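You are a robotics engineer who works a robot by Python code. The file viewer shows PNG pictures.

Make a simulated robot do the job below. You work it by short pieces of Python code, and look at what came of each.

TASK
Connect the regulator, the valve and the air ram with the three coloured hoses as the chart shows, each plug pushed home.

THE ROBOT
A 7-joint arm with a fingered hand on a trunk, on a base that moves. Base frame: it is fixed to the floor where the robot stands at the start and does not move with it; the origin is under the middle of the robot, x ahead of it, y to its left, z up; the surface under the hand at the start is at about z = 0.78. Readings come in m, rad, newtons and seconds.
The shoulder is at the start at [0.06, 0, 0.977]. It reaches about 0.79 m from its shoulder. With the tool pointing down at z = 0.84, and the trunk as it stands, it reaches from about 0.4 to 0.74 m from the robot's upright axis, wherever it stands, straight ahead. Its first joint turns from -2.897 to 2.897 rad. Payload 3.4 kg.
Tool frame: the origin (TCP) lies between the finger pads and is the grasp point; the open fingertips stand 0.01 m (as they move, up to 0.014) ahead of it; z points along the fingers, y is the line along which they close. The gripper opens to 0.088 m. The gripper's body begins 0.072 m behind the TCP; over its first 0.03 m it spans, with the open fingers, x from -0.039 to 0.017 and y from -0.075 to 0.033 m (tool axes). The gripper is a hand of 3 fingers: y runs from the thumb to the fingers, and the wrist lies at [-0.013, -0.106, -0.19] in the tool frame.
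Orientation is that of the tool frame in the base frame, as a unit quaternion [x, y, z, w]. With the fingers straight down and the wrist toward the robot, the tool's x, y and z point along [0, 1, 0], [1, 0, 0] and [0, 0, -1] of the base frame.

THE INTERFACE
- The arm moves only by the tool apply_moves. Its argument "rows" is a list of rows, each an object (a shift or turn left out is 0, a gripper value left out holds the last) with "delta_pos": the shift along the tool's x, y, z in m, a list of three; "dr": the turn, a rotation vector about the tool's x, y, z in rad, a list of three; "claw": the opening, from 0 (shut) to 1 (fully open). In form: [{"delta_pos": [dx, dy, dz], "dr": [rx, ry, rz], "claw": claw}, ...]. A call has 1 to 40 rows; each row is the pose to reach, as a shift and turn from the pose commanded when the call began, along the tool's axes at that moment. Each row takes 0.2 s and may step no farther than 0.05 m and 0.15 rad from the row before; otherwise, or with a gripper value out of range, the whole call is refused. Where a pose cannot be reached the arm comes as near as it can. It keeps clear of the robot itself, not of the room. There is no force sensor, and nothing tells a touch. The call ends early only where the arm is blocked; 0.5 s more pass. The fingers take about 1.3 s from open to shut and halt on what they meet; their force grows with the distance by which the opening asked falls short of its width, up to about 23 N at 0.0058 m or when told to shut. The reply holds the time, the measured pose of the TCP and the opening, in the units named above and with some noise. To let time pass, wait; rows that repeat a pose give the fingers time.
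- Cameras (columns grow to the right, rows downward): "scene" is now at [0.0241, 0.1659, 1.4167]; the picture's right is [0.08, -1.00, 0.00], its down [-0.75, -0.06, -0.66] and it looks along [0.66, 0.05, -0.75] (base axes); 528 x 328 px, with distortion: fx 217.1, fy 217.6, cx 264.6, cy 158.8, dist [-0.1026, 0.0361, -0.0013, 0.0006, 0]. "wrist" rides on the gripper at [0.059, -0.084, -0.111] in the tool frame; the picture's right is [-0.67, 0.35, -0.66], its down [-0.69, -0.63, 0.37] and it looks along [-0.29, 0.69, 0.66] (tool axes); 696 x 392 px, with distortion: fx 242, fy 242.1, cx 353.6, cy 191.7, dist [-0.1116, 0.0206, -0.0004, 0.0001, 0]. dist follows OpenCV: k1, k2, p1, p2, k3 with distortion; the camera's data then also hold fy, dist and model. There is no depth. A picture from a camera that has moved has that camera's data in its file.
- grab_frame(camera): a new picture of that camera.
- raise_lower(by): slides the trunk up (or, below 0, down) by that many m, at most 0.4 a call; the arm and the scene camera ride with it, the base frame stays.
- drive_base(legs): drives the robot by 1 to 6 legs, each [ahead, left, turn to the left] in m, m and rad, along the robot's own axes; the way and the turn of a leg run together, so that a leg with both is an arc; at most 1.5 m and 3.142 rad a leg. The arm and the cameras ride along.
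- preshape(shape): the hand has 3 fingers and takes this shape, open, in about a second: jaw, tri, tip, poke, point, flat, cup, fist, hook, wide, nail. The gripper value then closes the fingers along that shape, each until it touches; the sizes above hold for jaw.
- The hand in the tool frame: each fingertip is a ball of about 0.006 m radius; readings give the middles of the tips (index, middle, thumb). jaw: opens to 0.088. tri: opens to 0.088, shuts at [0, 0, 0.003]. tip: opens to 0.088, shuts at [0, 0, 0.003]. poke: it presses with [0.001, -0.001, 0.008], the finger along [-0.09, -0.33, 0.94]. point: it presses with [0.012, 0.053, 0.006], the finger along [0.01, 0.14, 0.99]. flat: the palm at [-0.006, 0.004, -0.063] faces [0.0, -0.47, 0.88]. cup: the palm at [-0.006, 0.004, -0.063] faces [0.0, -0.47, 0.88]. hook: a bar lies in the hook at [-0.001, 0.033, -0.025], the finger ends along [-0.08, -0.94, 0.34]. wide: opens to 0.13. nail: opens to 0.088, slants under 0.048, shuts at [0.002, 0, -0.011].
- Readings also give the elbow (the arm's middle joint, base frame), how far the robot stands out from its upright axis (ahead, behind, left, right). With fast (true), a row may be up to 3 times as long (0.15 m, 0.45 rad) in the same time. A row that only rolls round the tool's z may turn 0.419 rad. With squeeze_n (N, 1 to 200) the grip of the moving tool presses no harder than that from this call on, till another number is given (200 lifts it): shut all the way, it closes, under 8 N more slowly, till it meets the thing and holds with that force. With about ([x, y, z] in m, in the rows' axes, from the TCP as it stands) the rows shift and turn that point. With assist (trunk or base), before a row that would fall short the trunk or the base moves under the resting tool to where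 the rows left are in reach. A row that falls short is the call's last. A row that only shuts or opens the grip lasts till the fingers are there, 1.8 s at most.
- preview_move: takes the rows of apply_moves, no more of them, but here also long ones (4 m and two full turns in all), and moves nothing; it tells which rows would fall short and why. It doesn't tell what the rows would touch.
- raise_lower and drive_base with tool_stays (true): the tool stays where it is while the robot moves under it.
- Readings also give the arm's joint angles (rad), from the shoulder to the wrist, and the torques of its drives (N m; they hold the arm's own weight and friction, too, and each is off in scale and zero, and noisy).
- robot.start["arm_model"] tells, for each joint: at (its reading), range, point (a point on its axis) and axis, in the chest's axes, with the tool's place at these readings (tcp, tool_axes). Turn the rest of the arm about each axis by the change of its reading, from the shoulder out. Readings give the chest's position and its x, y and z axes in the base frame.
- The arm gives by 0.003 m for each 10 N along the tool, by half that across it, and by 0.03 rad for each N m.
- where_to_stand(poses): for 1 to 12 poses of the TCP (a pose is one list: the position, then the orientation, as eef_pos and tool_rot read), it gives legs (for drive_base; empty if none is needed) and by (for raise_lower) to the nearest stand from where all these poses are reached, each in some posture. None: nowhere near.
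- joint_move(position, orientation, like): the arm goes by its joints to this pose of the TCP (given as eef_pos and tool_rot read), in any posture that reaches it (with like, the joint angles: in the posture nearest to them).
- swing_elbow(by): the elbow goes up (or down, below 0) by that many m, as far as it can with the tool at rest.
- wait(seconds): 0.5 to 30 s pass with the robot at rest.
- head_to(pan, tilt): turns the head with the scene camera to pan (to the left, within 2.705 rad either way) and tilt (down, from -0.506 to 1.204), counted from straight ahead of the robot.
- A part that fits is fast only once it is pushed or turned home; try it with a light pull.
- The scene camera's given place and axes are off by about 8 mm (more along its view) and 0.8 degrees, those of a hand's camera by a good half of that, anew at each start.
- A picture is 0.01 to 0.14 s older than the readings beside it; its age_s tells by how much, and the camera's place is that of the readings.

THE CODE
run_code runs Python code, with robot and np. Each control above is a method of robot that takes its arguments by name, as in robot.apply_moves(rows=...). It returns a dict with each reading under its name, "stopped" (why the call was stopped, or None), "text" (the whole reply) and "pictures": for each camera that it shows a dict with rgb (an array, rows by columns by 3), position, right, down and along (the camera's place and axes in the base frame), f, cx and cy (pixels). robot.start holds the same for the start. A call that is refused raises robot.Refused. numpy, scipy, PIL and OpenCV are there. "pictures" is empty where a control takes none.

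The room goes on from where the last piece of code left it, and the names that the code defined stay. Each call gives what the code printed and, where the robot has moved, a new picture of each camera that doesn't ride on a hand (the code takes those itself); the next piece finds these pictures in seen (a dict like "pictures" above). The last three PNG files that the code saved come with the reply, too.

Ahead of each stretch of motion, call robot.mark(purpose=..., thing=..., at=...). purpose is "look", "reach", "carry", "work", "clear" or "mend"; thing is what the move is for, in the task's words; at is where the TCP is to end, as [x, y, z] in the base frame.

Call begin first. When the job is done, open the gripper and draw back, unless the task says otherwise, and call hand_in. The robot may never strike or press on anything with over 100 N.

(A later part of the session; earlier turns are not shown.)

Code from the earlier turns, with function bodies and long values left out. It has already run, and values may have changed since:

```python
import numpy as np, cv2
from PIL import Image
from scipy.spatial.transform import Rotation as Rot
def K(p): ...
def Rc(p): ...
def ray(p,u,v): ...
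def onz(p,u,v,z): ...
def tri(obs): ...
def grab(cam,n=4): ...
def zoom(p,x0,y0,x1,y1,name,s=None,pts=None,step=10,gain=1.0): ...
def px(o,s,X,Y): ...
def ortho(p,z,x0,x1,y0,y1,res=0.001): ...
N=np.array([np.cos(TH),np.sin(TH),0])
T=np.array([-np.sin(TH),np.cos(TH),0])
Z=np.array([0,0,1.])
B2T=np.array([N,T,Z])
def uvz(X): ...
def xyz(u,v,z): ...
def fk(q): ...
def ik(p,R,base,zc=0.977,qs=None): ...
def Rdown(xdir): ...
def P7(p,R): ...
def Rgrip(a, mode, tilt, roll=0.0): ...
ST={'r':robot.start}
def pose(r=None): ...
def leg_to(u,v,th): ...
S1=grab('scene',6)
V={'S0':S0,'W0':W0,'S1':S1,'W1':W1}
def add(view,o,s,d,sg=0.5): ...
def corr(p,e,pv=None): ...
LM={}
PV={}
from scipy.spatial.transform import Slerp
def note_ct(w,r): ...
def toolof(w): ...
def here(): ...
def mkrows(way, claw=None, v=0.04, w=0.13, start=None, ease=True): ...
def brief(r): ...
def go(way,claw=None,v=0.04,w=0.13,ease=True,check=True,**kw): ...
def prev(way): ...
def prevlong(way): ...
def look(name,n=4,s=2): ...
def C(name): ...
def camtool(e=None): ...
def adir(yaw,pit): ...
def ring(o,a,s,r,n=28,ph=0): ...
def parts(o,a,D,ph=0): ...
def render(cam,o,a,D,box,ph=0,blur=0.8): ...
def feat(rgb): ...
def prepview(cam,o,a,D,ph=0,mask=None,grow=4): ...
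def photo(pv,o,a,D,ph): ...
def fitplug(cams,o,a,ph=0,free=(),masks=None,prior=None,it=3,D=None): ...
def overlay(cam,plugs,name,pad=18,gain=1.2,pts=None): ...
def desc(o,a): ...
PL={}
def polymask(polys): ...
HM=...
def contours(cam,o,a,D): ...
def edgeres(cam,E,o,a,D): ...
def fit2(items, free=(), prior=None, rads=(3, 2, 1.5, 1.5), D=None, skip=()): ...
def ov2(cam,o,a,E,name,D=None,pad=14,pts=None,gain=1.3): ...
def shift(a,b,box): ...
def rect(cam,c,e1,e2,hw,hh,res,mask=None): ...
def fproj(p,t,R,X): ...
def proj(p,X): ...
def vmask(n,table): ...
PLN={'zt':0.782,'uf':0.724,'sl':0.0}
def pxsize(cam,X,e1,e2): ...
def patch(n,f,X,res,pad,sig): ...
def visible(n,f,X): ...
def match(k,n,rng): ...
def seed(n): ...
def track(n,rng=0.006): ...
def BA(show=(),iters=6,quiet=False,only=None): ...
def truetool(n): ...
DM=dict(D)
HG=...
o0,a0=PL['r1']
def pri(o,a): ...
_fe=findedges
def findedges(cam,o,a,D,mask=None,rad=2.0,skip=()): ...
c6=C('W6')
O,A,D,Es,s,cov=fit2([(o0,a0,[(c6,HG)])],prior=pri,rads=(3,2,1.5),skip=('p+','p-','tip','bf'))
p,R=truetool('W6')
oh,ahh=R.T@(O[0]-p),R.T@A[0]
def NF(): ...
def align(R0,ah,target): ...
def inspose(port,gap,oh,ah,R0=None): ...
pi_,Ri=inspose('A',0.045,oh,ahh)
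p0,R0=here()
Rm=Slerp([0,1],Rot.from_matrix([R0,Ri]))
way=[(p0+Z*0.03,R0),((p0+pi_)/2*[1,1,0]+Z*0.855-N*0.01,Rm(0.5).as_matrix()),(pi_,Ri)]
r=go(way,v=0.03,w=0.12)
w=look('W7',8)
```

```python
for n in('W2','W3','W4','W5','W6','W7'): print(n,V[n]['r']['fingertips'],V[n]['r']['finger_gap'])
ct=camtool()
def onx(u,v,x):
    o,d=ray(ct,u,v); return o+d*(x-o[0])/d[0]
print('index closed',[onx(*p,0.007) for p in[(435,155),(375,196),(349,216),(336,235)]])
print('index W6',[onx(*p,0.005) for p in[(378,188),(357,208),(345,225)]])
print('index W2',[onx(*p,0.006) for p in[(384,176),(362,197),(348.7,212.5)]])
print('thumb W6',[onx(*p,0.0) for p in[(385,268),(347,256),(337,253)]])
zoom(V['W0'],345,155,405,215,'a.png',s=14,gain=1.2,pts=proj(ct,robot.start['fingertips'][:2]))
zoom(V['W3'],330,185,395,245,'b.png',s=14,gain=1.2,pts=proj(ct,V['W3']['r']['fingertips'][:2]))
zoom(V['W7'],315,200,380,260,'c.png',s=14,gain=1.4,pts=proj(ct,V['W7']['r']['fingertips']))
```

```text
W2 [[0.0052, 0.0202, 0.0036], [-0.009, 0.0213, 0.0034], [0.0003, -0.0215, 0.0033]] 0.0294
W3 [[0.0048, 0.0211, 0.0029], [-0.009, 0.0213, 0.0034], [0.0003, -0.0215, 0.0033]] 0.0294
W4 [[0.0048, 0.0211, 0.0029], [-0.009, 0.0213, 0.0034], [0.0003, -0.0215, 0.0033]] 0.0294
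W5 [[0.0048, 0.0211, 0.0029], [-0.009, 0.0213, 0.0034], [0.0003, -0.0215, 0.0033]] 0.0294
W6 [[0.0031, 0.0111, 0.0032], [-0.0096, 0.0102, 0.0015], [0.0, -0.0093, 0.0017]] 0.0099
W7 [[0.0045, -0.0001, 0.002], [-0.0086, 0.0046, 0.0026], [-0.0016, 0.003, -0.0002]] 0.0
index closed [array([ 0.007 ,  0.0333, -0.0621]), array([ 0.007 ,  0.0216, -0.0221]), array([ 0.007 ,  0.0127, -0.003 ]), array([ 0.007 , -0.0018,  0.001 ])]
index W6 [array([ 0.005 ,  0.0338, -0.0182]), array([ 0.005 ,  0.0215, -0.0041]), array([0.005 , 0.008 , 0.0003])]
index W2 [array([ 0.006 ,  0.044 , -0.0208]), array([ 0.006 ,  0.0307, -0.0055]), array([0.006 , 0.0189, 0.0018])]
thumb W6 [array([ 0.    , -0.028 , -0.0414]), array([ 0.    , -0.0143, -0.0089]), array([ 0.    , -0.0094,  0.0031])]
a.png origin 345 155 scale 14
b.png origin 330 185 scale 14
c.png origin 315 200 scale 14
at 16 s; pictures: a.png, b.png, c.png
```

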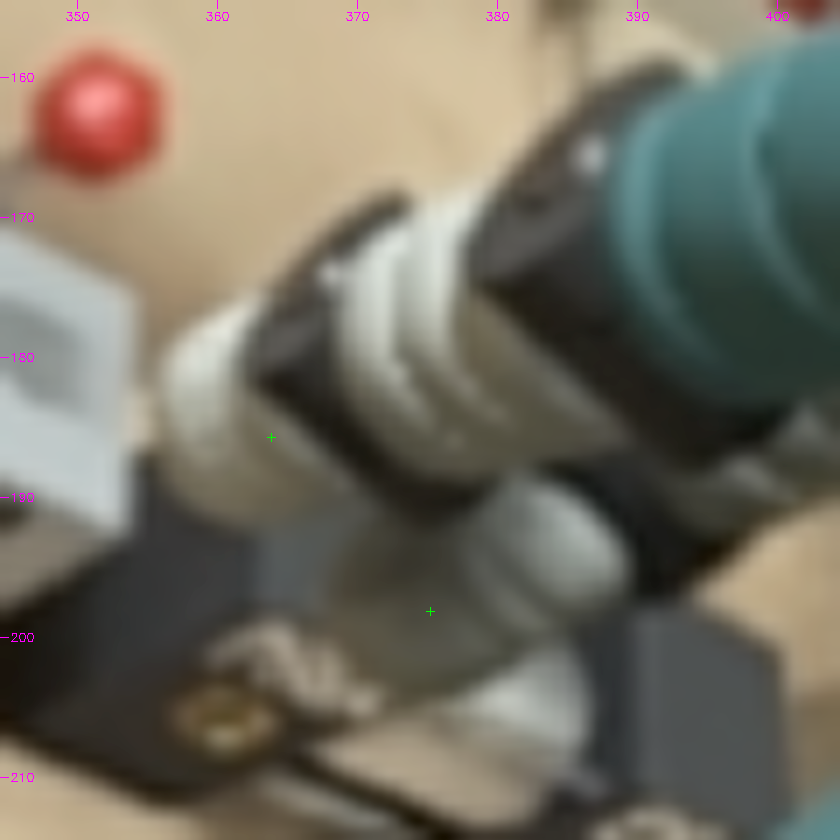

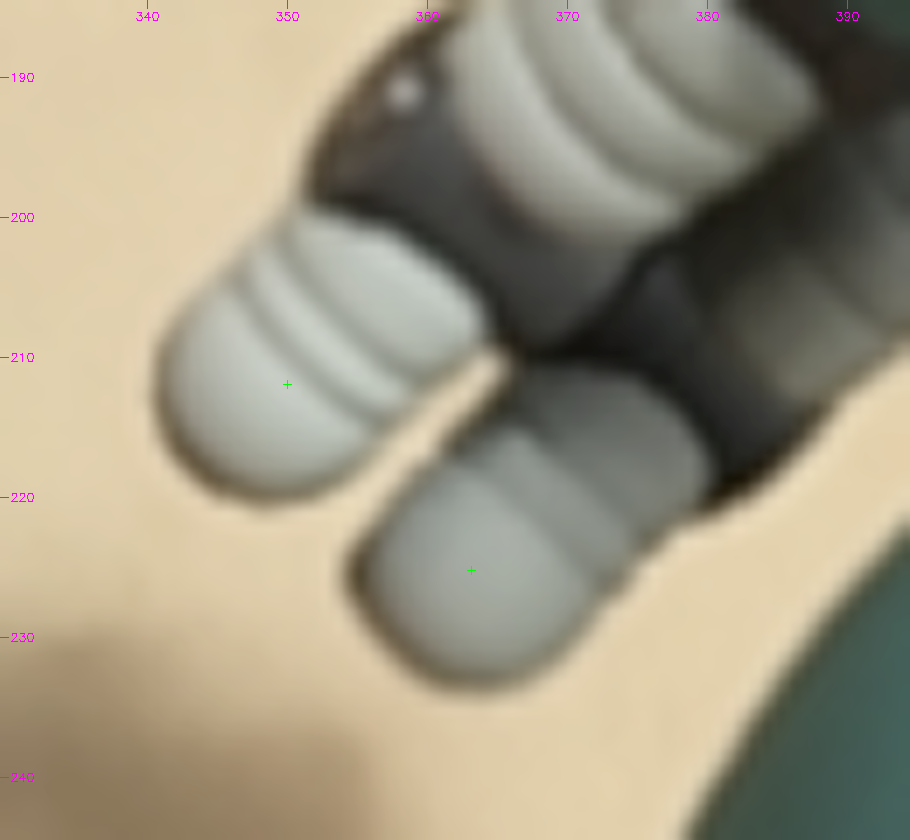

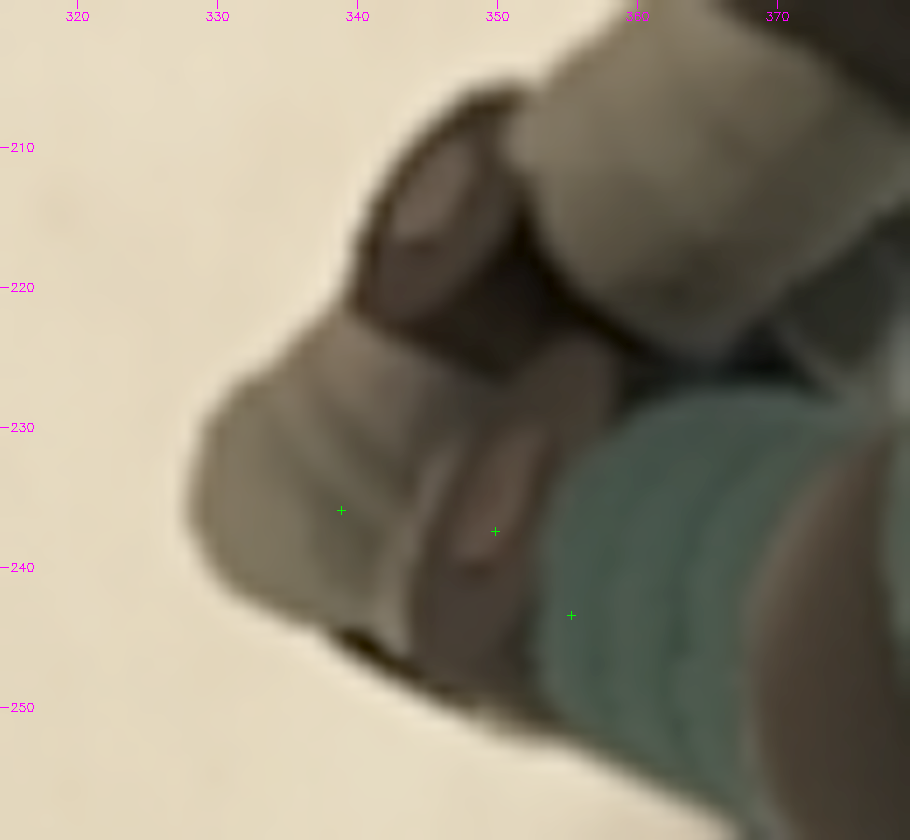

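```python
FT=[(np.array(V['W3']['r']['fingertips'][0]),(349.0,212.2)),(np.array(V['W3']['r']['fingertips'][1]),(363.1,225.3)),(np.array(robot.start['fingertips'][0]),(363.5,184.7)),(np.array(robot.start['fingertips'][1]),(375.0,197.2)),(np.array(V['W7']['r']['fingertips'][0]),(337.3,235.0))]
add('W7',(0,0),2,{'A':(788,651)},0.6)
print(track('W7',0.007)); BA(quiet=True); seed('W7'); 
for n in('W1','W2','W3','W5','W6','W7'): track(n,0.003)
BA(show=['A'])
ct=camtool(); p,R=truetool('W6'); print([round(float((p+R@np.array(f))[2]-PLN['zt']),4) for f in V['W6']['r']['fingertips']])
sh=onz(C('W7'),272,265,PLN['zt']); p7,R7=truetool('W7'); print('shadow',uvz(sh),uvz(p7+R7@[0,0.002,0.002]))
im=cv2.resize(V['W6']['rgb'][255:315,345:405],None,fx=14,fy=14,interpolation=cv2.INTER_CUBIC)
for tl,col in((10,(255,0,0)),(15,(255,255,0)),(20,(0,255,0)),(25,(0,255,255))):
    for s0 in (0.008,):
        ah=np.array([-np.cos(np.radians(tl)),-0.02,np.sin(np.radians(tl))]); oh_=np.array([0,0,0.0])-ah*s0
        cs=contours(ct,oh_,ah,DM)
        for k in('p+','p-','tip'): cv2.polylines(im,[((proj(ct,cs[k])-[345,255]+.5)*14).astype(np.int32)],False,col,1)
Image.fromarray(im).save('a.png')
zoom(V['W7'],200,210,420,392,'b.png',s=5)
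```

```text
21
W [ 0.3 -1.5  4.4 -6.5  8.2  3.4] [0.4 0.4 0.7 2.4 1.8 2.3] planes [0.7807 0.725  0.0059] [0.0008 0.0007 0.0038] fing [ 0.2 -0.5 -0.5 -0.3 -0.2  0.5 -0.2  0.5  0.7  0.9]
S0 12 med 0.27 [ 0.2 -0.4  0.1 -0.2 -0.3 -0.2]
S1 12 med 0.23 [-0.1  0.1  0.   0.   0.   0.5]
W0 58 med 0.13 [-0.1 -0.2 -0.  -0.   0.8 -0.1]
W1 81 med 0.06 [ 0.4  0.2  0.2 -0.5 -0.9 -0.2]
W2 37 med 0.06 [ 0.1  0.6  0.2  2.5 -1.3  1.1]
W3 23 med 0.05 [ 0.3  0.8  0.   0.8  0.4 -0.9]
W5 14 med 0.07 [-0.  -0.7 -0.3 -0.3 -0.5 -1.6]
W6 12 med 0.04 [-0.  -0.7 -0.2 -0.3 -0.6 -1.8]
W7 21 med 0.11 [-0.7 -0.2 -0.   2.5 -1.8  1.8]
A [ 0.7252 -0.3458  0.8307]
[0.0087, 0.0136, 0.0109]
shadow [ 0.631  -0.3613  0.7807] [ 0.6297 -0.3397  0.8315]
b.png origin 200 210 scale 5
at 16 s; pictures: a.png, b.png
```

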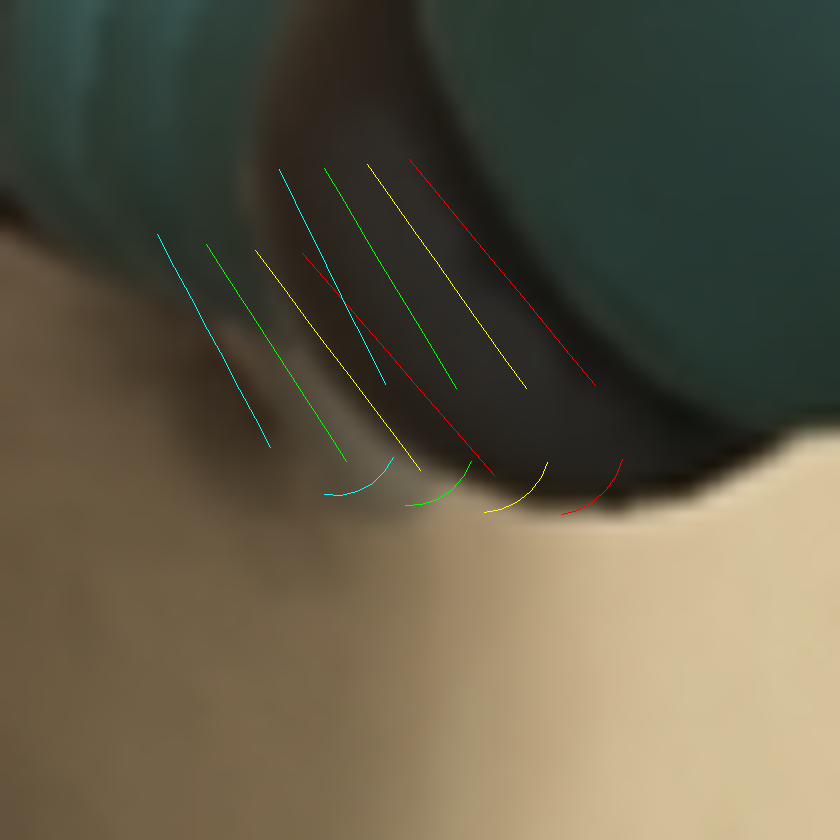

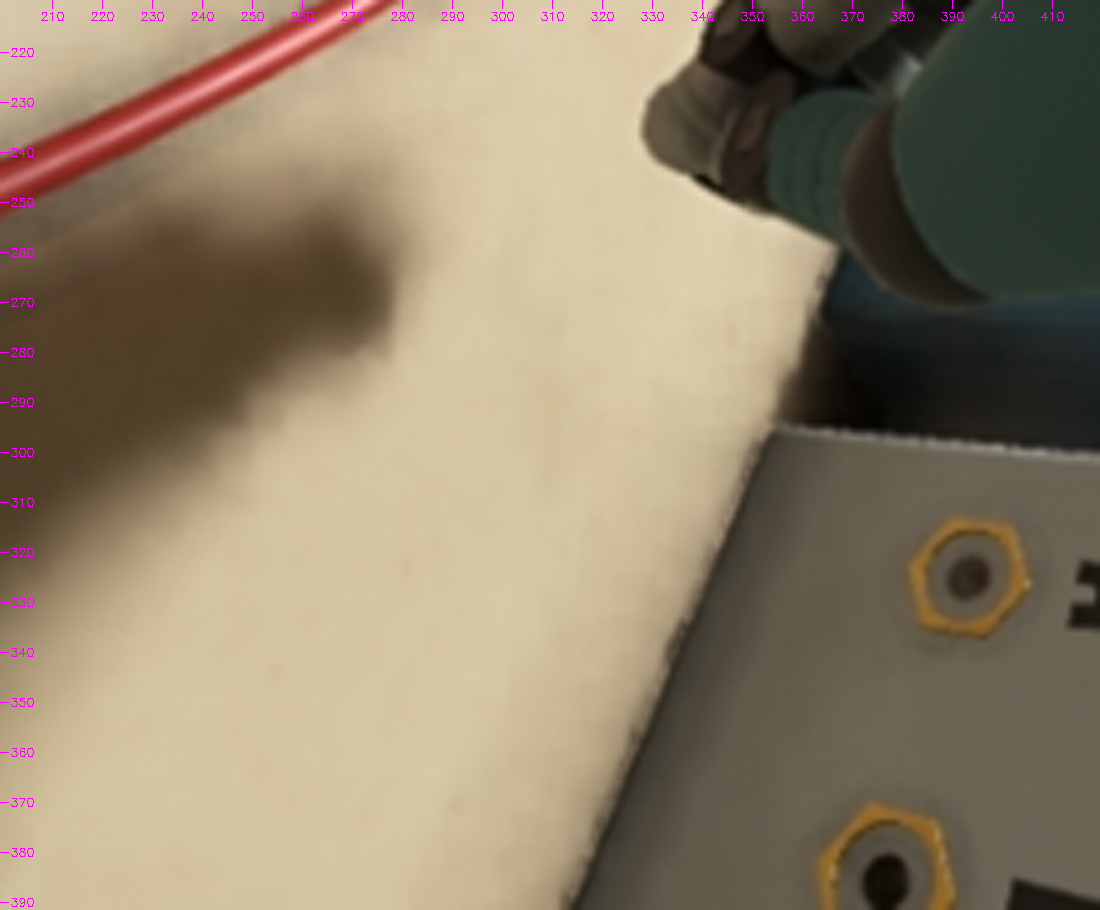

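```python
S2=grab('scene',8); V['S2']=S2; PV['S2']=PV['S1'].copy()
def refit_old():
    cams=[(C(n),HM) for n in('W2','W3','W5')]
    O,A,D,Es,s,cov=fit2([(PL[k][0],PL[k][1],cams) for k in('r1','r2')],rads=(3,2,1.5),skip=('p+',))
    for k,o_,a_ in zip(('r1','r2'),O,A): PL[k]=(o_,a_); print(k,desc(o_,a_),o_[2]-PLN['zt'])
refit_old()
pts=[PL[k][0]+PL[k][1]*s for k in('r1','r2') for s in(0,0.022,0.058)]
zoom(S2,305,180,355,220,'a.png',s=20,pts=proj(C('S2'),pts)); zoom(S1,305,180,355,220,'b.png',s=20,pts=proj(C('S1'),pts))
for tl in (10,12):
    Ri=Rgrip(N,-1,tl)
    prevlong([(xyz(0.62,-0.345,0.83),Ri),(xyz(0.71,-0.345,0.83),Ri),(xyz(0.62,-0.645,0.85),Ri),(xyz(0.71,-0.645,0.83),Ri),(xyz(0.62,-0.265,0.85),Ri),(xyz(0.71,-0.265,0.83),Ri)])
```

```text
r1 o [ 0.5298 -0.5211  0.79  ] yaw -98.7 pitch -2.5 0.009309834876253698
r2 o [ 0.4894 -0.5126  0.79  ] yaw -100.8 pitch -2.6 0.00933803837226288
a.png origin 305 180 scale 20
b.png origin 305 180 scale 20
would fall short: row 4 (row 4: the arm is stretched; short by 0.014 m and 0.0 rad; another posture of the arm reaches the last pose; with assist the robot looks for a place from which the rows are in reach)
fingertips at the last pose, as now bent (base frame): [[0.752, 0.049, 0.828], [0.762, 0.058, 0.829], [0.756, 0.054, 0.831]]
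would fall short: row 4 (row 4: the arm is stretched; short by 0.008 m and 0.0 rad; another posture of the arm reaches the last pose; with assist the robot looks for a place from which the rows are in reach)
fingertips at the last pose, as now bent (base frame): [[0.752, 0.049, 0.828], [0.762, 0.058, 0.83], [0.756, 0.054, 0.831]]
at 16 s; pictures: scene, a.png, b.png
```

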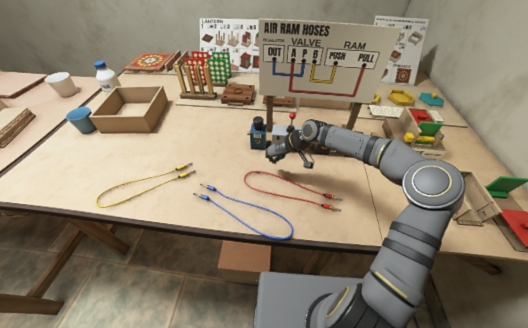

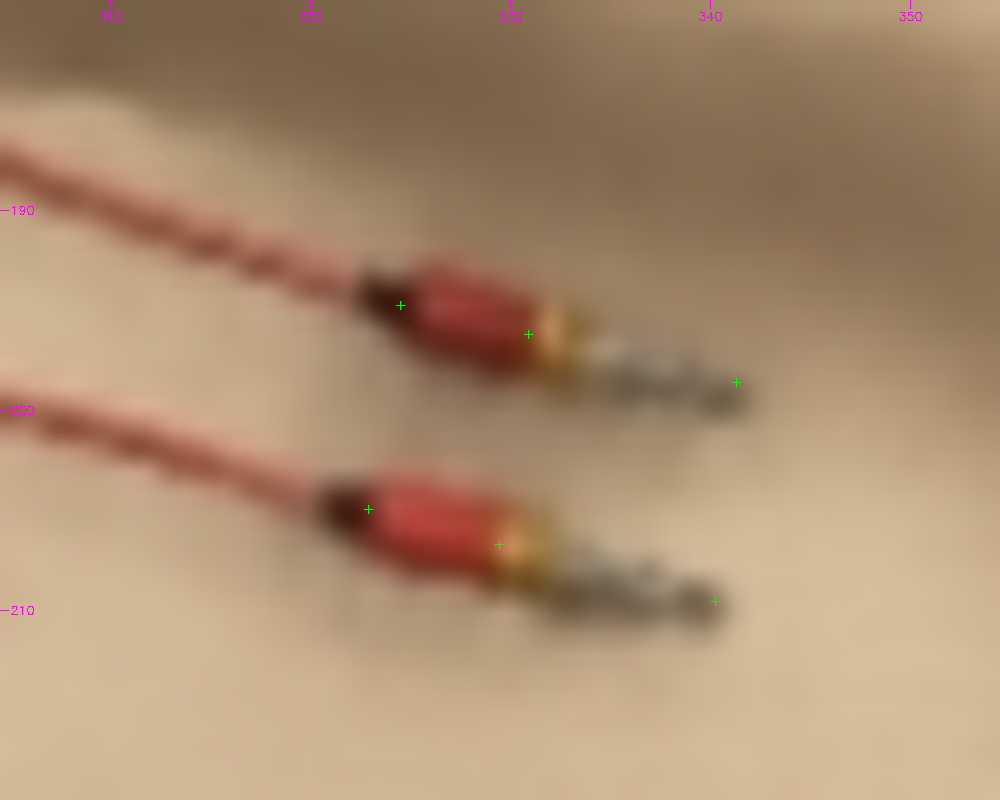

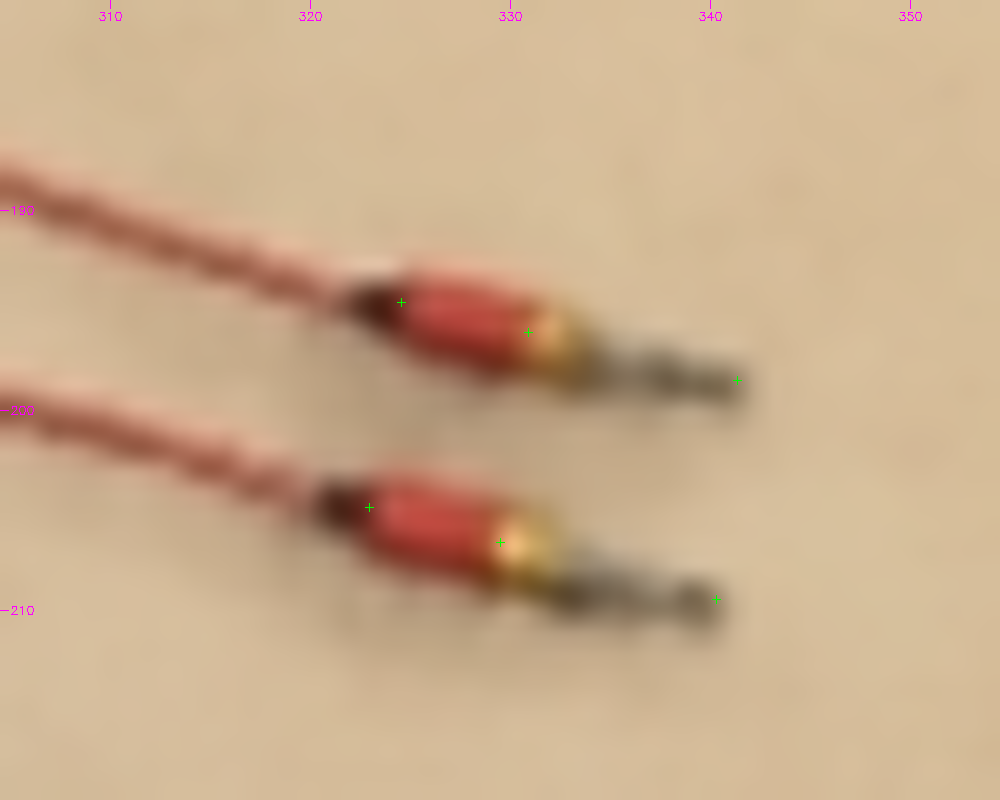

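```python
def go(way,claw=None,v=0.04,w=0.13,ease=True,frm=None,**kw):
    st=truetool(frm) if frm else None
    rows=mkrows(way,claw,v,w,start=st,ease=ease)
    r=robot.apply_moves(rows=rows,**kw); ST['r']=r; brief(r); print(len(rows),'rows; tips',r['fingertips'])
    if r['stopped']: print(r['text'])
    ST['tgt']=way[-1]; return r
def locate(n,k=6,newf=True,rng=0.007):
    w=look(n,k); c=track(n,rng); BA(quiet=True,iters=4); c=track(n,0.003)
    if newf:
        seed(n)
        for m in V:
            if m[0]=='W' and m in PV and m!='W4': track(m,0.003)
    BA(only=[n],iters=4); p,R=truetool(n)
    if 'tgt' in ST: print('true tool',uvz(p),'err mm',(uvz(p-ST['tgt'][0])*1000).round(1),'deg',np.degrees(B2T@Rot.from_matrix(R@ST['tgt'][1].T).as_rotvec()).round(2))
    return w
def grasppose(o,a,tilt=10,s0=0.0095,mode=-1,clear=0.0):
    ah=a*[1,1,0]; ah/=np.linalg.norm(ah); R=Rgrip(ah,mode,tilt); g=o+a*s0-R[:,2]*0.003
    low=min((R@np.array(t))[2] for t in ([0.0048,0.021,0.003],[-0.009,0.021,0.0034],[0.0003,-0.0215,0.0033]))
    g[2]=PLN['zt']+0.0058-low+clear; return g,R
o_,a_=PL['r1']; a_=Rot.from_euler('z',-0.05).apply(a_)
g,Rg=grasppose(o_,a_); print(uvz(g))
p0,R0=truetool('W7'); Rm=Slerp([0,1],Rot.from_matrix([R0,Rg]))
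robot.mark(purpose='mend',thing='red hose plug that slipped',at=list(map(float,g)))
r=go([((p0+g)/2*[1,1,0]+Z*0.86,Rm(0.55).as_matrix()),(g+Z*0.055,Rg)],claw=0.34,frm='W7')
w=locate('W8')
O,A,D,Es,s,cov=fit2([(o_,a_,[(C('W8'),HM)])],prior=lambda o,a:np.array([(o[2]+a[2]*0.028-PLN['zt']-0.008)/0.0004]),rads=(4,3,2,1.5),skip=('p+',))
print(desc(O[0],A[0]),np.sqrt(np.diag(cov))); ov2(C('W8'),O[0],A[0],Es[0][0],'a.png')
```

```text
[ 0.528  -0.5299  0.7902]
t 19.2 stopped None gap 0.0289 q [0.04, 0.021, 0.138, 2.354, -1.11, 0.368, 1.229] tq [0.18, -5.69, 0.17, -4.22, -0.05, -0.01, 0.05]
14 rows; tips [[0.0047, 0.0214, 0.003], [-0.009, 0.0213, 0.0028], [0.0003, -0.0219, 0.0036]]
W [ 0.3 -1.5  4.3 -6.2  8.   3.7] [0.4 0.4 0.7 2.4 1.7 2.3] planes [0.7807 0.725  0.0063] [0.0008 0.0007 0.0037] fing [ 0.2 -0.5 -0.5 -0.3 -0.2  0.5 -0.2  0.5  0.7  0.9]
W8 25 med 0.11 [-0.2  0.5  0.2  0.7 -0.4  1.7]
true tool [ 0.5295 -0.5302  0.848 ] err mm [ 1.5 -0.4  2.7] deg [-0.33 -0.29 -0.17]
o [ 0.5313 -0.5226  0.7897] yaw -102.7 pitch -2.9 [0.4974 0.3125 0.8006 0.402  0.5555]
a.png origin 257 218 scale 9
at 19 s; pictures: scene, a.png
```

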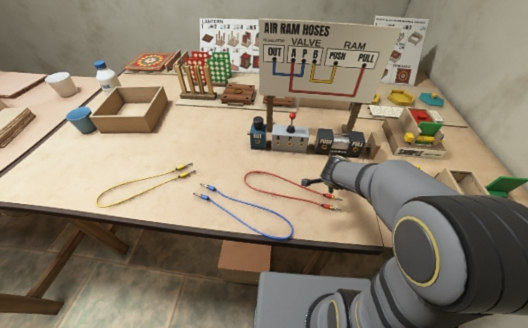

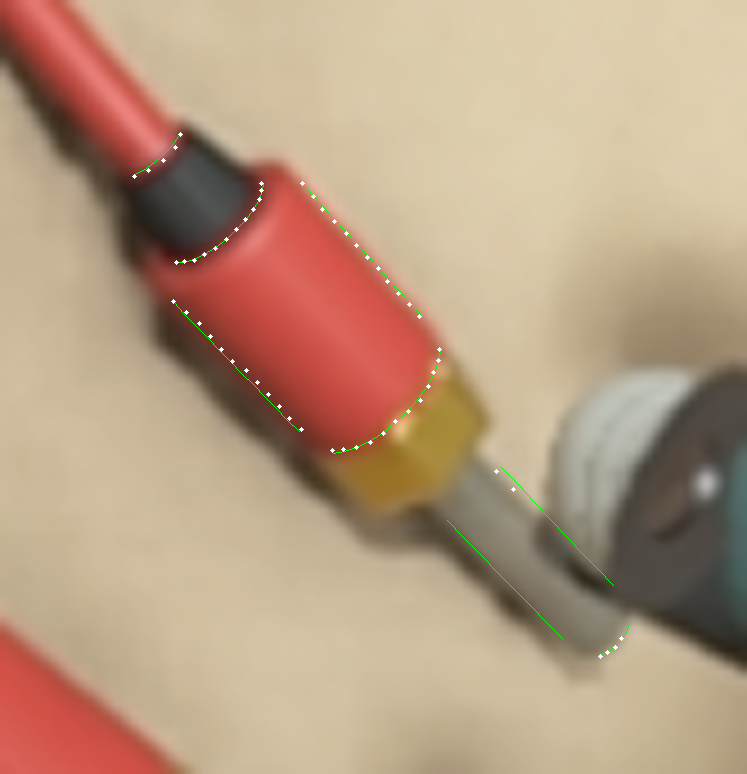

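```python
PL['r1']=(O[0],A[0])
g,Rg=grasppose(*PL['r1']); print(uvz(g))
r=go([(g,Rg)],v=0.015,frm='W8')
w=locate('W9',newf=False)
def tipsz(n):
    p,R=truetool(n); return [round(float((p+R@np.array(f))[2]-PLN['zt'])*1000,1) for f in V[n]['r']['fingertips']]
print('tip heights',tipsz('W9'))
O,A,D,Es,s,cov=fit2([(*PL['r1'],[(C('W8'),HM),(C('W9'),HM)])],rads=(2,1.5),skip=('p+',))
print(desc(O[0],A[0]),np.sqrt(np.diag(cov))); ov2(C('W9'),O[0],A[0],Es[0][1],'a.png',pad=25)
p,R=truetool('W9'); print(R.T@(O[0]-p),R.T@A[0])
```

```text
[ 0.5294 -0.5313  0.7902]
t 20.6 stopped None gap 0.0289 q [0.005, 0.206, 0.099, 2.375, -1.648, 0.346, 1.803] tq [0.13, -5.56, 0.01, -2.29, 0.09, 0.08, 0.06]
5 rows; tips [[0.0047, 0.0214, 0.003], [-0.009, 0.0213, 0.0028], [0.0003, -0.0219, 0.0036]]
W [ 0.3 -1.5  4.4 -6.1  8.1  3.2] [0.4 0.4 0.7 2.3 1.7 2.3] planes [0.7803 0.7252 0.006 ] [0.0007 0.0007 0.0037] fing [ 0.2 -0.6 -0.5 -0.3 -0.2  0.5 -0.2  0.5  0.7  0.9]
W9 13 med 0.05 [-0.6 -0.2  1.3 -3.   0.7  0.1]
true tool [ 0.5286 -0.5323  0.7911] err mm [-0.8 -1.   0.8] deg [-0.19  0.35  0.13]
tip heights [6.8, 9.5, 7.2]
o [ 0.5307 -0.5217  0.7908] yaw -102.0 pitch -3.7 [0.267  0.1608 0.3244 0.3241 0.3424]
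a.png origin 299 191 scale 7
[ 0.0106 -0.0002 -0.0017] [-0.9705  0.0107  0.241 ]
at 21 s; pictures: scene, a.png
```

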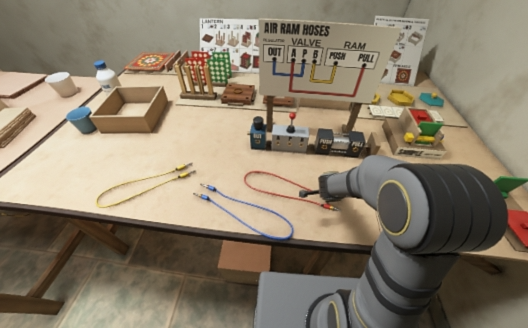

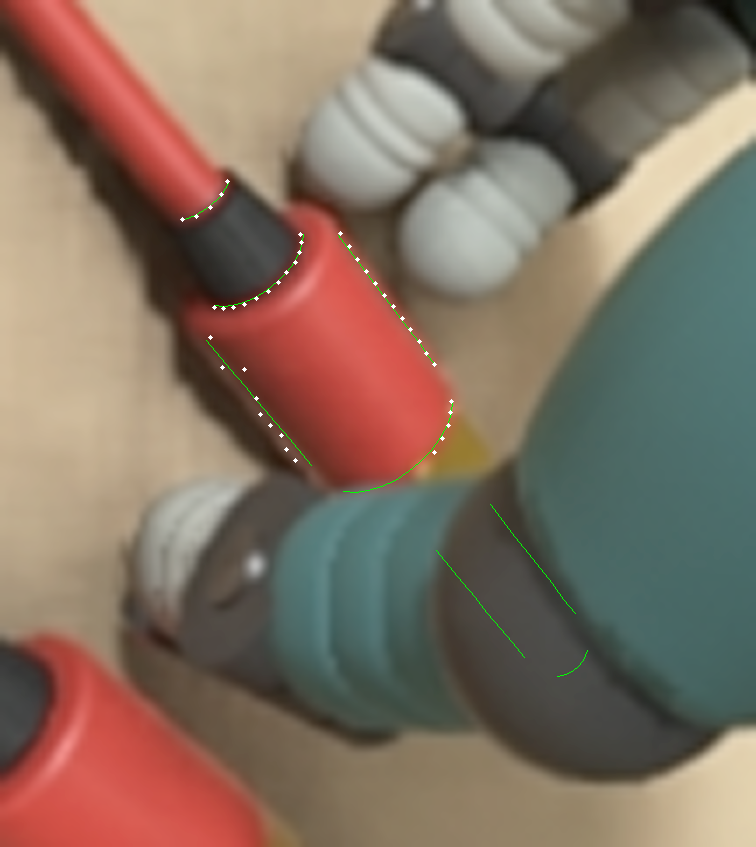

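```python
PL['r1']=(O[0],A[0])
r=robot.apply_moves(rows=[{'claw':0.0}],squeeze_n=12); ST['r']=r; brief(r); print(r['fingertips'])
w=locate('W10',k=8,newf=False); print('tip heights',tipsz('W10'))
zoom(w,300,185,400,305,'a.png',s=8,gain=1.3)
```

```text
t 22.0 stopped None gap 0.0077 q [0.005, 0.204, 0.099, 2.375, -1.651, 0.346, 1.805] tq [0.28, -4.81, -0.02, -1.72, 0.16, 0.05, 0.02]
[[0.0039, 0.0112, 0.0034], [-0.0102, 0.0119, 0.0043], [0.0008, -0.0111, 0.0024]]
W [ 0.3 -1.4  4.4 -5.9  8.3  3. ] [0.4 0.4 0.7 2.3 1.7 2.2] planes [0.7801 0.7254 0.0057] [0.0007 0.0007 0.0037] fing [ 0.2 -0.6 -0.5 -0.3 -0.2  0.5 -0.2  0.5  0.7  0.9]
W10 14 med 0.05 [-0.5 -0.4  1.1 -1.1 -1.6 -0.9]
true tool [ 0.5292 -0.5323  0.7916] err mm [-0.1 -1.   1.3] deg [-0.15  0.05  0.1 ]
tip heights [7.5, 9.1, 9.0]
a.png origin 300 185 scale 8
at 22 s; pictures: scene, a.png
```

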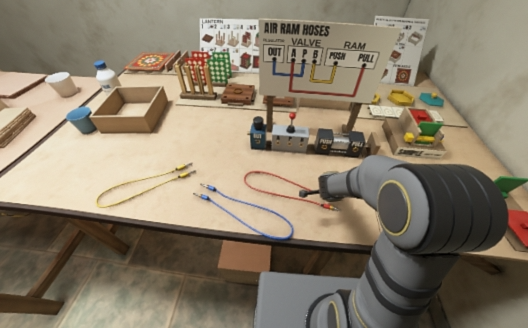

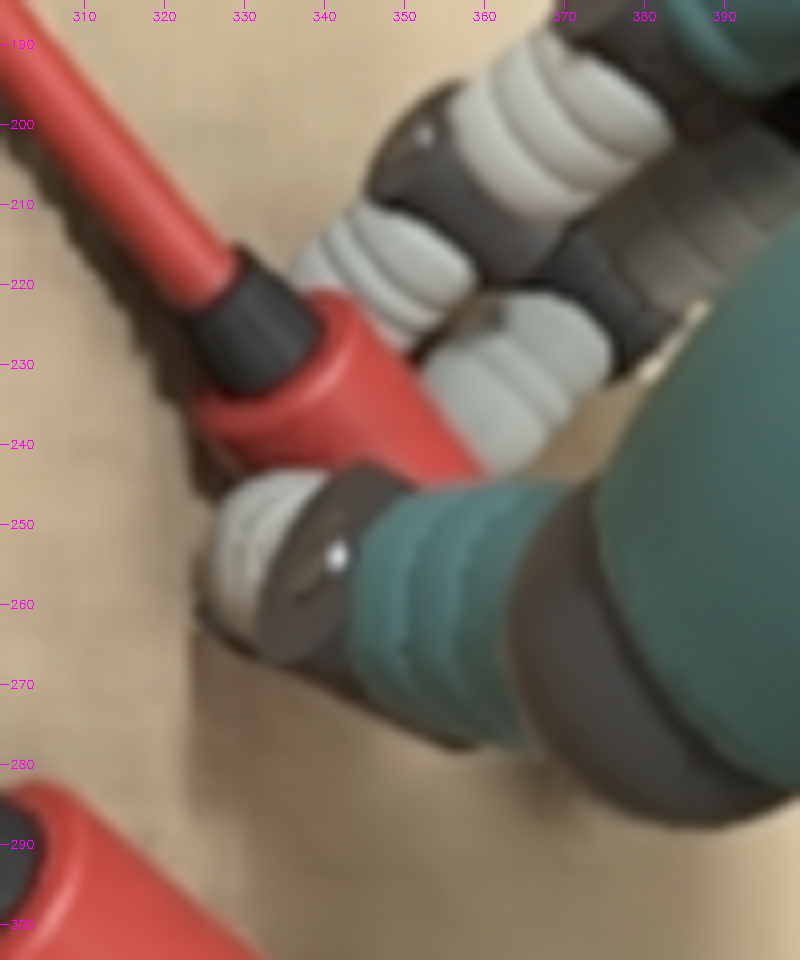

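```python
p0,R0=truetool('W10')
robot.mark(purpose='carry',thing='red hose plug to valve port A',at=list(map(float,pi_)))
r=go([(p0+Z*0.03,R0)],v=0.008,frm='W10')
w=locate('W11',k=8,newf=False)
zoom(w,260,185,400,330,'a.png',s=7,gain=1.3)
```

```text
t 23.5 stopped None gap 0.0077 q [0.026, 0.11, 0.113, 2.37, -1.36, 0.342, 1.496] tq [0.4, -6.82, -0.06, -3.94, 0.06, 0.09, 0.05]
5 rows; tips [[0.0039, 0.0112, 0.0034], [-0.0097, 0.0109, 0.0039], [0.0008, -0.0111, 0.0024]]
W [ 0.2 -1.5  4.3 -6.2  8.3  3.1] [0.4 0.4 0.7 2.3 1.7 2.2] planes [0.7802 0.7252 0.006 ] [0.0007 0.0007 0.0037] fing [ 0.3 -0.6 -0.5 -0.3 -0.2  0.5 -0.2  0.5  0.7  0.9]
W11 17 med 0.05 [ 0.4  1.3 -0.3 -0.1  0.3  1.3]
true tool [ 0.5279 -0.5338  0.8183] err mm [-1.3 -1.5 -3.3] deg [-0.01  0.28  0.1 ]
a.png origin 260 185 scale 7
at 24 s; pictures: scene, a.png
```

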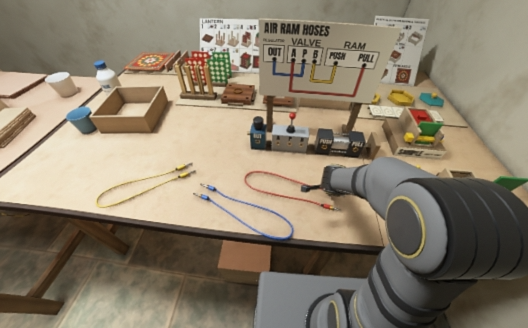

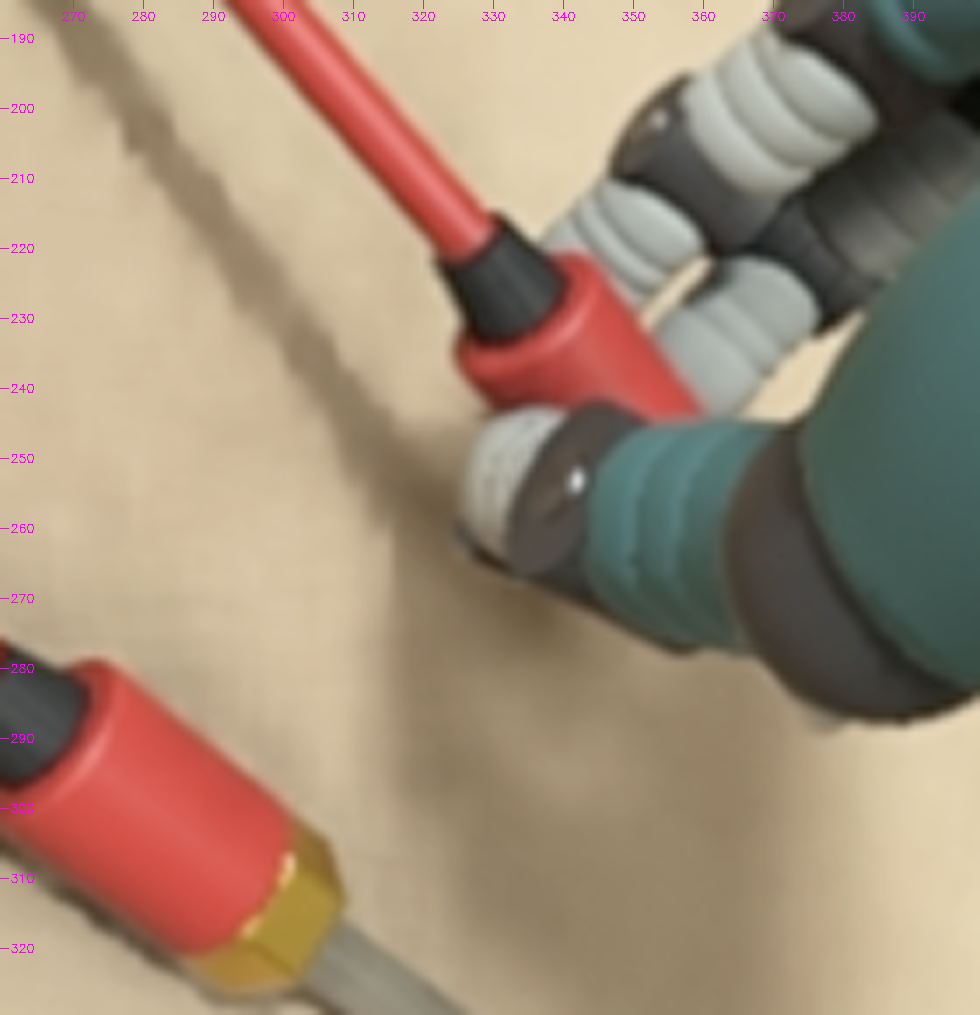

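```python
HG=polymask([[(324,250),(329,243),(337,241),(347,240.5),(352,244),(373,244),(380,230),(400,200),(696,150),(696,392),(550,392),(400,290),(388,290),(378,288),(371,284),(364,279),(345,272),(323,264)]])
def handcam(n):
    c=camtool(); c['rgb']=V[n]['rgb']; c.pop('_g',None); c.pop('man',None); return c
p,R=truetool('W9'); oh,ahh=R.T@(PL['r1'][0]-p),R.T@PL['r1'][1]
zoom(w,362,272,392,297,'b.png',s=30,step=5,gain=1.2)
def prih(o,a): return np.array([((o+a*0.0105)[2]-(oh+ahh*0.0105)[2])/0.001,((o+a*0.0105)[1]-0.0)/0.001,(a[2]-ahh[2])/0.03,(a[1]+0.01)/0.03])
for n in ('W10','W11'):
    c=handcam(n)
    O,A,D,Es,s,cov=fit2([(oh,ahh,[(c,HG)])],prior=prih,rads=(3,2,1.5),skip=('p+','p-','tip','bf'))
    print(O[0],A[0],'tip',O[0]+A[0]*DM['L'],np.sqrt(np.diag(cov)))
ov2(c,O[0],A[0],Es[0][0],'a.png')
```

```text
b.png origin 362 272 scale 30
[ 0.0111 -0.0007 -0.0012] [-0.9706  0.0305  0.2386] tip [-0.0454  0.0011  0.0127] [0.5128 0.702  0.9284 0.9021 1.4263]
[ 0.011  -0.0004 -0.0013] [-0.9696  0.0156  0.2443] tip [-0.0454  0.0005  0.0129] [0.4799 0.6566 0.8723 0.8711 1.3527]
a.png origin 309 202 scale 8
at 24 s; pictures: b.png, a.png
```

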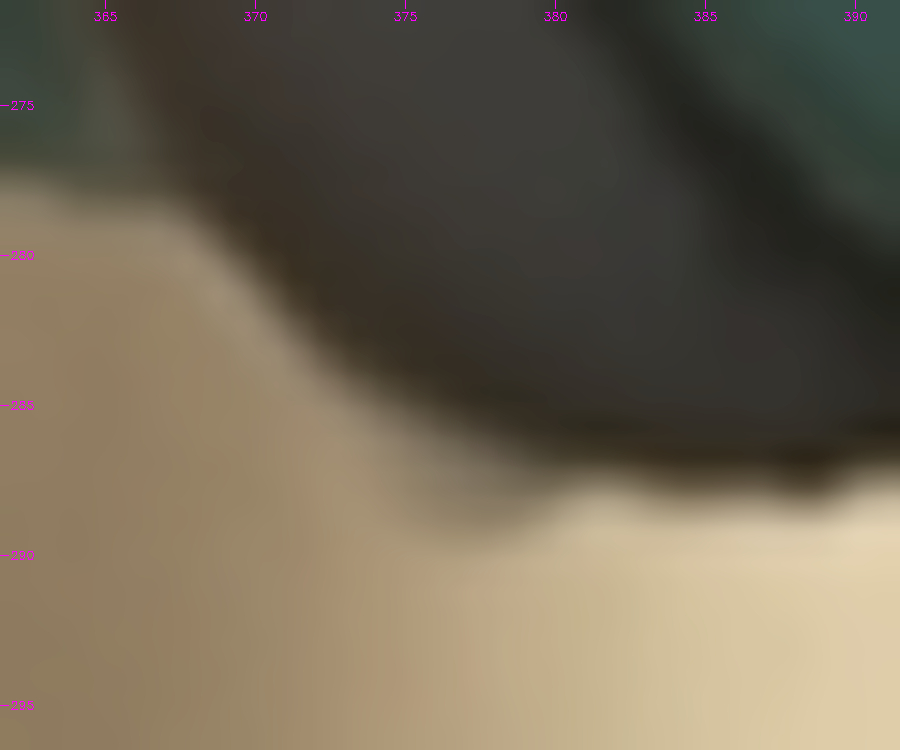

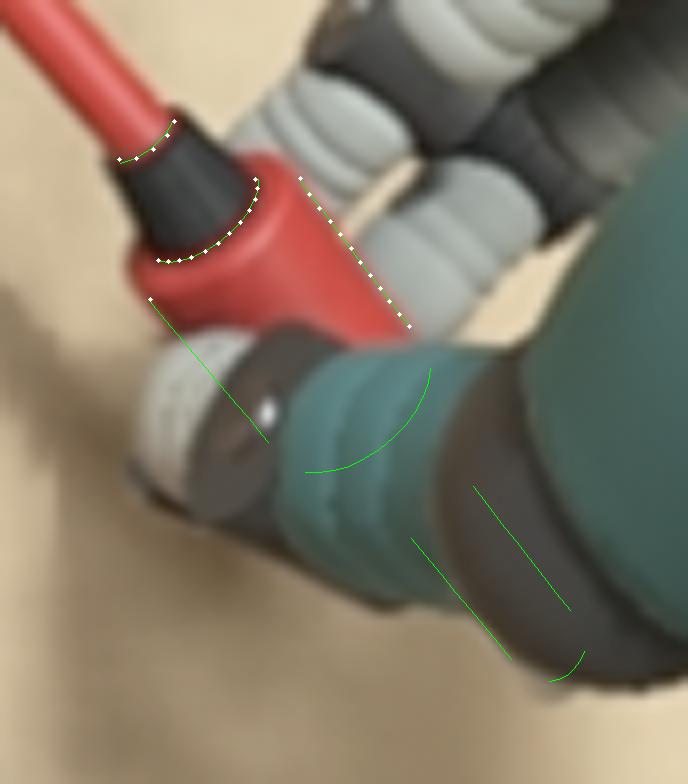

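```python
c=handcam('W11'); c['man']=[('p+',(374.3,286.8)),('tip',(377.5,289.4)),('tip',(380.2,288.0))]
O,A,D,Es,s,cov=fit2([(oh,ahh,[(c,HG)])],prior=prih,rads=(3,2,1.5),skip=('p+','p-','tip','bf'))
print(O[0],A[0],'tip',O[0]+A[0]*DM['L'],np.sqrt(np.diag(cov))); IH=(O[0],A[0])
pi_,Ri=inspose('A',0.04,*IH,R0=Rgrip(N,-1,14)); print(uvz(pi_))
p0,R0=truetool('W11'); Rm=Slerp([0,1],Rot.from_matrix([R0,Ri]))
way=[((p0+pi_)/2*[1,1,0]+Z*0.85-N*0.01,Rm(0.5).as_matrix()),(pi_,Ri)]
r=go(way,v=0.025,w=0.1,frm='W11')
w=locate('W12',k=8)
zoom(w,0,0,696,392,'a.png',s=2,step=50)
zoom(w,305,200,425,345,'b.png',s=7,gain=1.4)
```

```text
[ 0.0108 -0.0003 -0.0013] [-0.9752 -0.0112  0.221 ] tip [-0.0459 -0.001   0.0116] [0.4121 0.6108 0.7923 0.2621 0.4164]
[ 0.6381 -0.345   0.8315]
t 28.5 stopped None gap 0.0077 q [0.611, 1.042, 1.173, 1.503, -0.449, 0.749, -1.246] tq [-0.31, -11.18, 5.35, -2.89, 0.45, -0.15, 0.1]
18 rows; tips [[0.0039, 0.0112, 0.0034], [-0.0103, 0.0106, 0.0029], [-0.0008, -0.0101, 0.0028]]
W [ 0.2 -1.5  4.8 -6.3  8.7  3.8] [0.4 0.4 0.6 2.2 1.6 2.1] planes [0.78   0.7255 0.0067] [0.0007 0.0006 0.0036] fing [ 0.2 -0.5 -0.5 -0.2 -0.2  0.4 -0.2  0.5  0.7  1. ]
W12 18 med 0.10 [-0.4  0.5 -0.4  0.9  1.3  0.3]
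true tool [ 0.6385 -0.3424  0.8331] err mm [0.4 2.6 1.6] deg [ 0.31  0.06 -0.41]
a.png origin 0 0 scale 2
b.png origin 305 200 scale 7
at 29 s; pictures: scene, a.png, b.png
```

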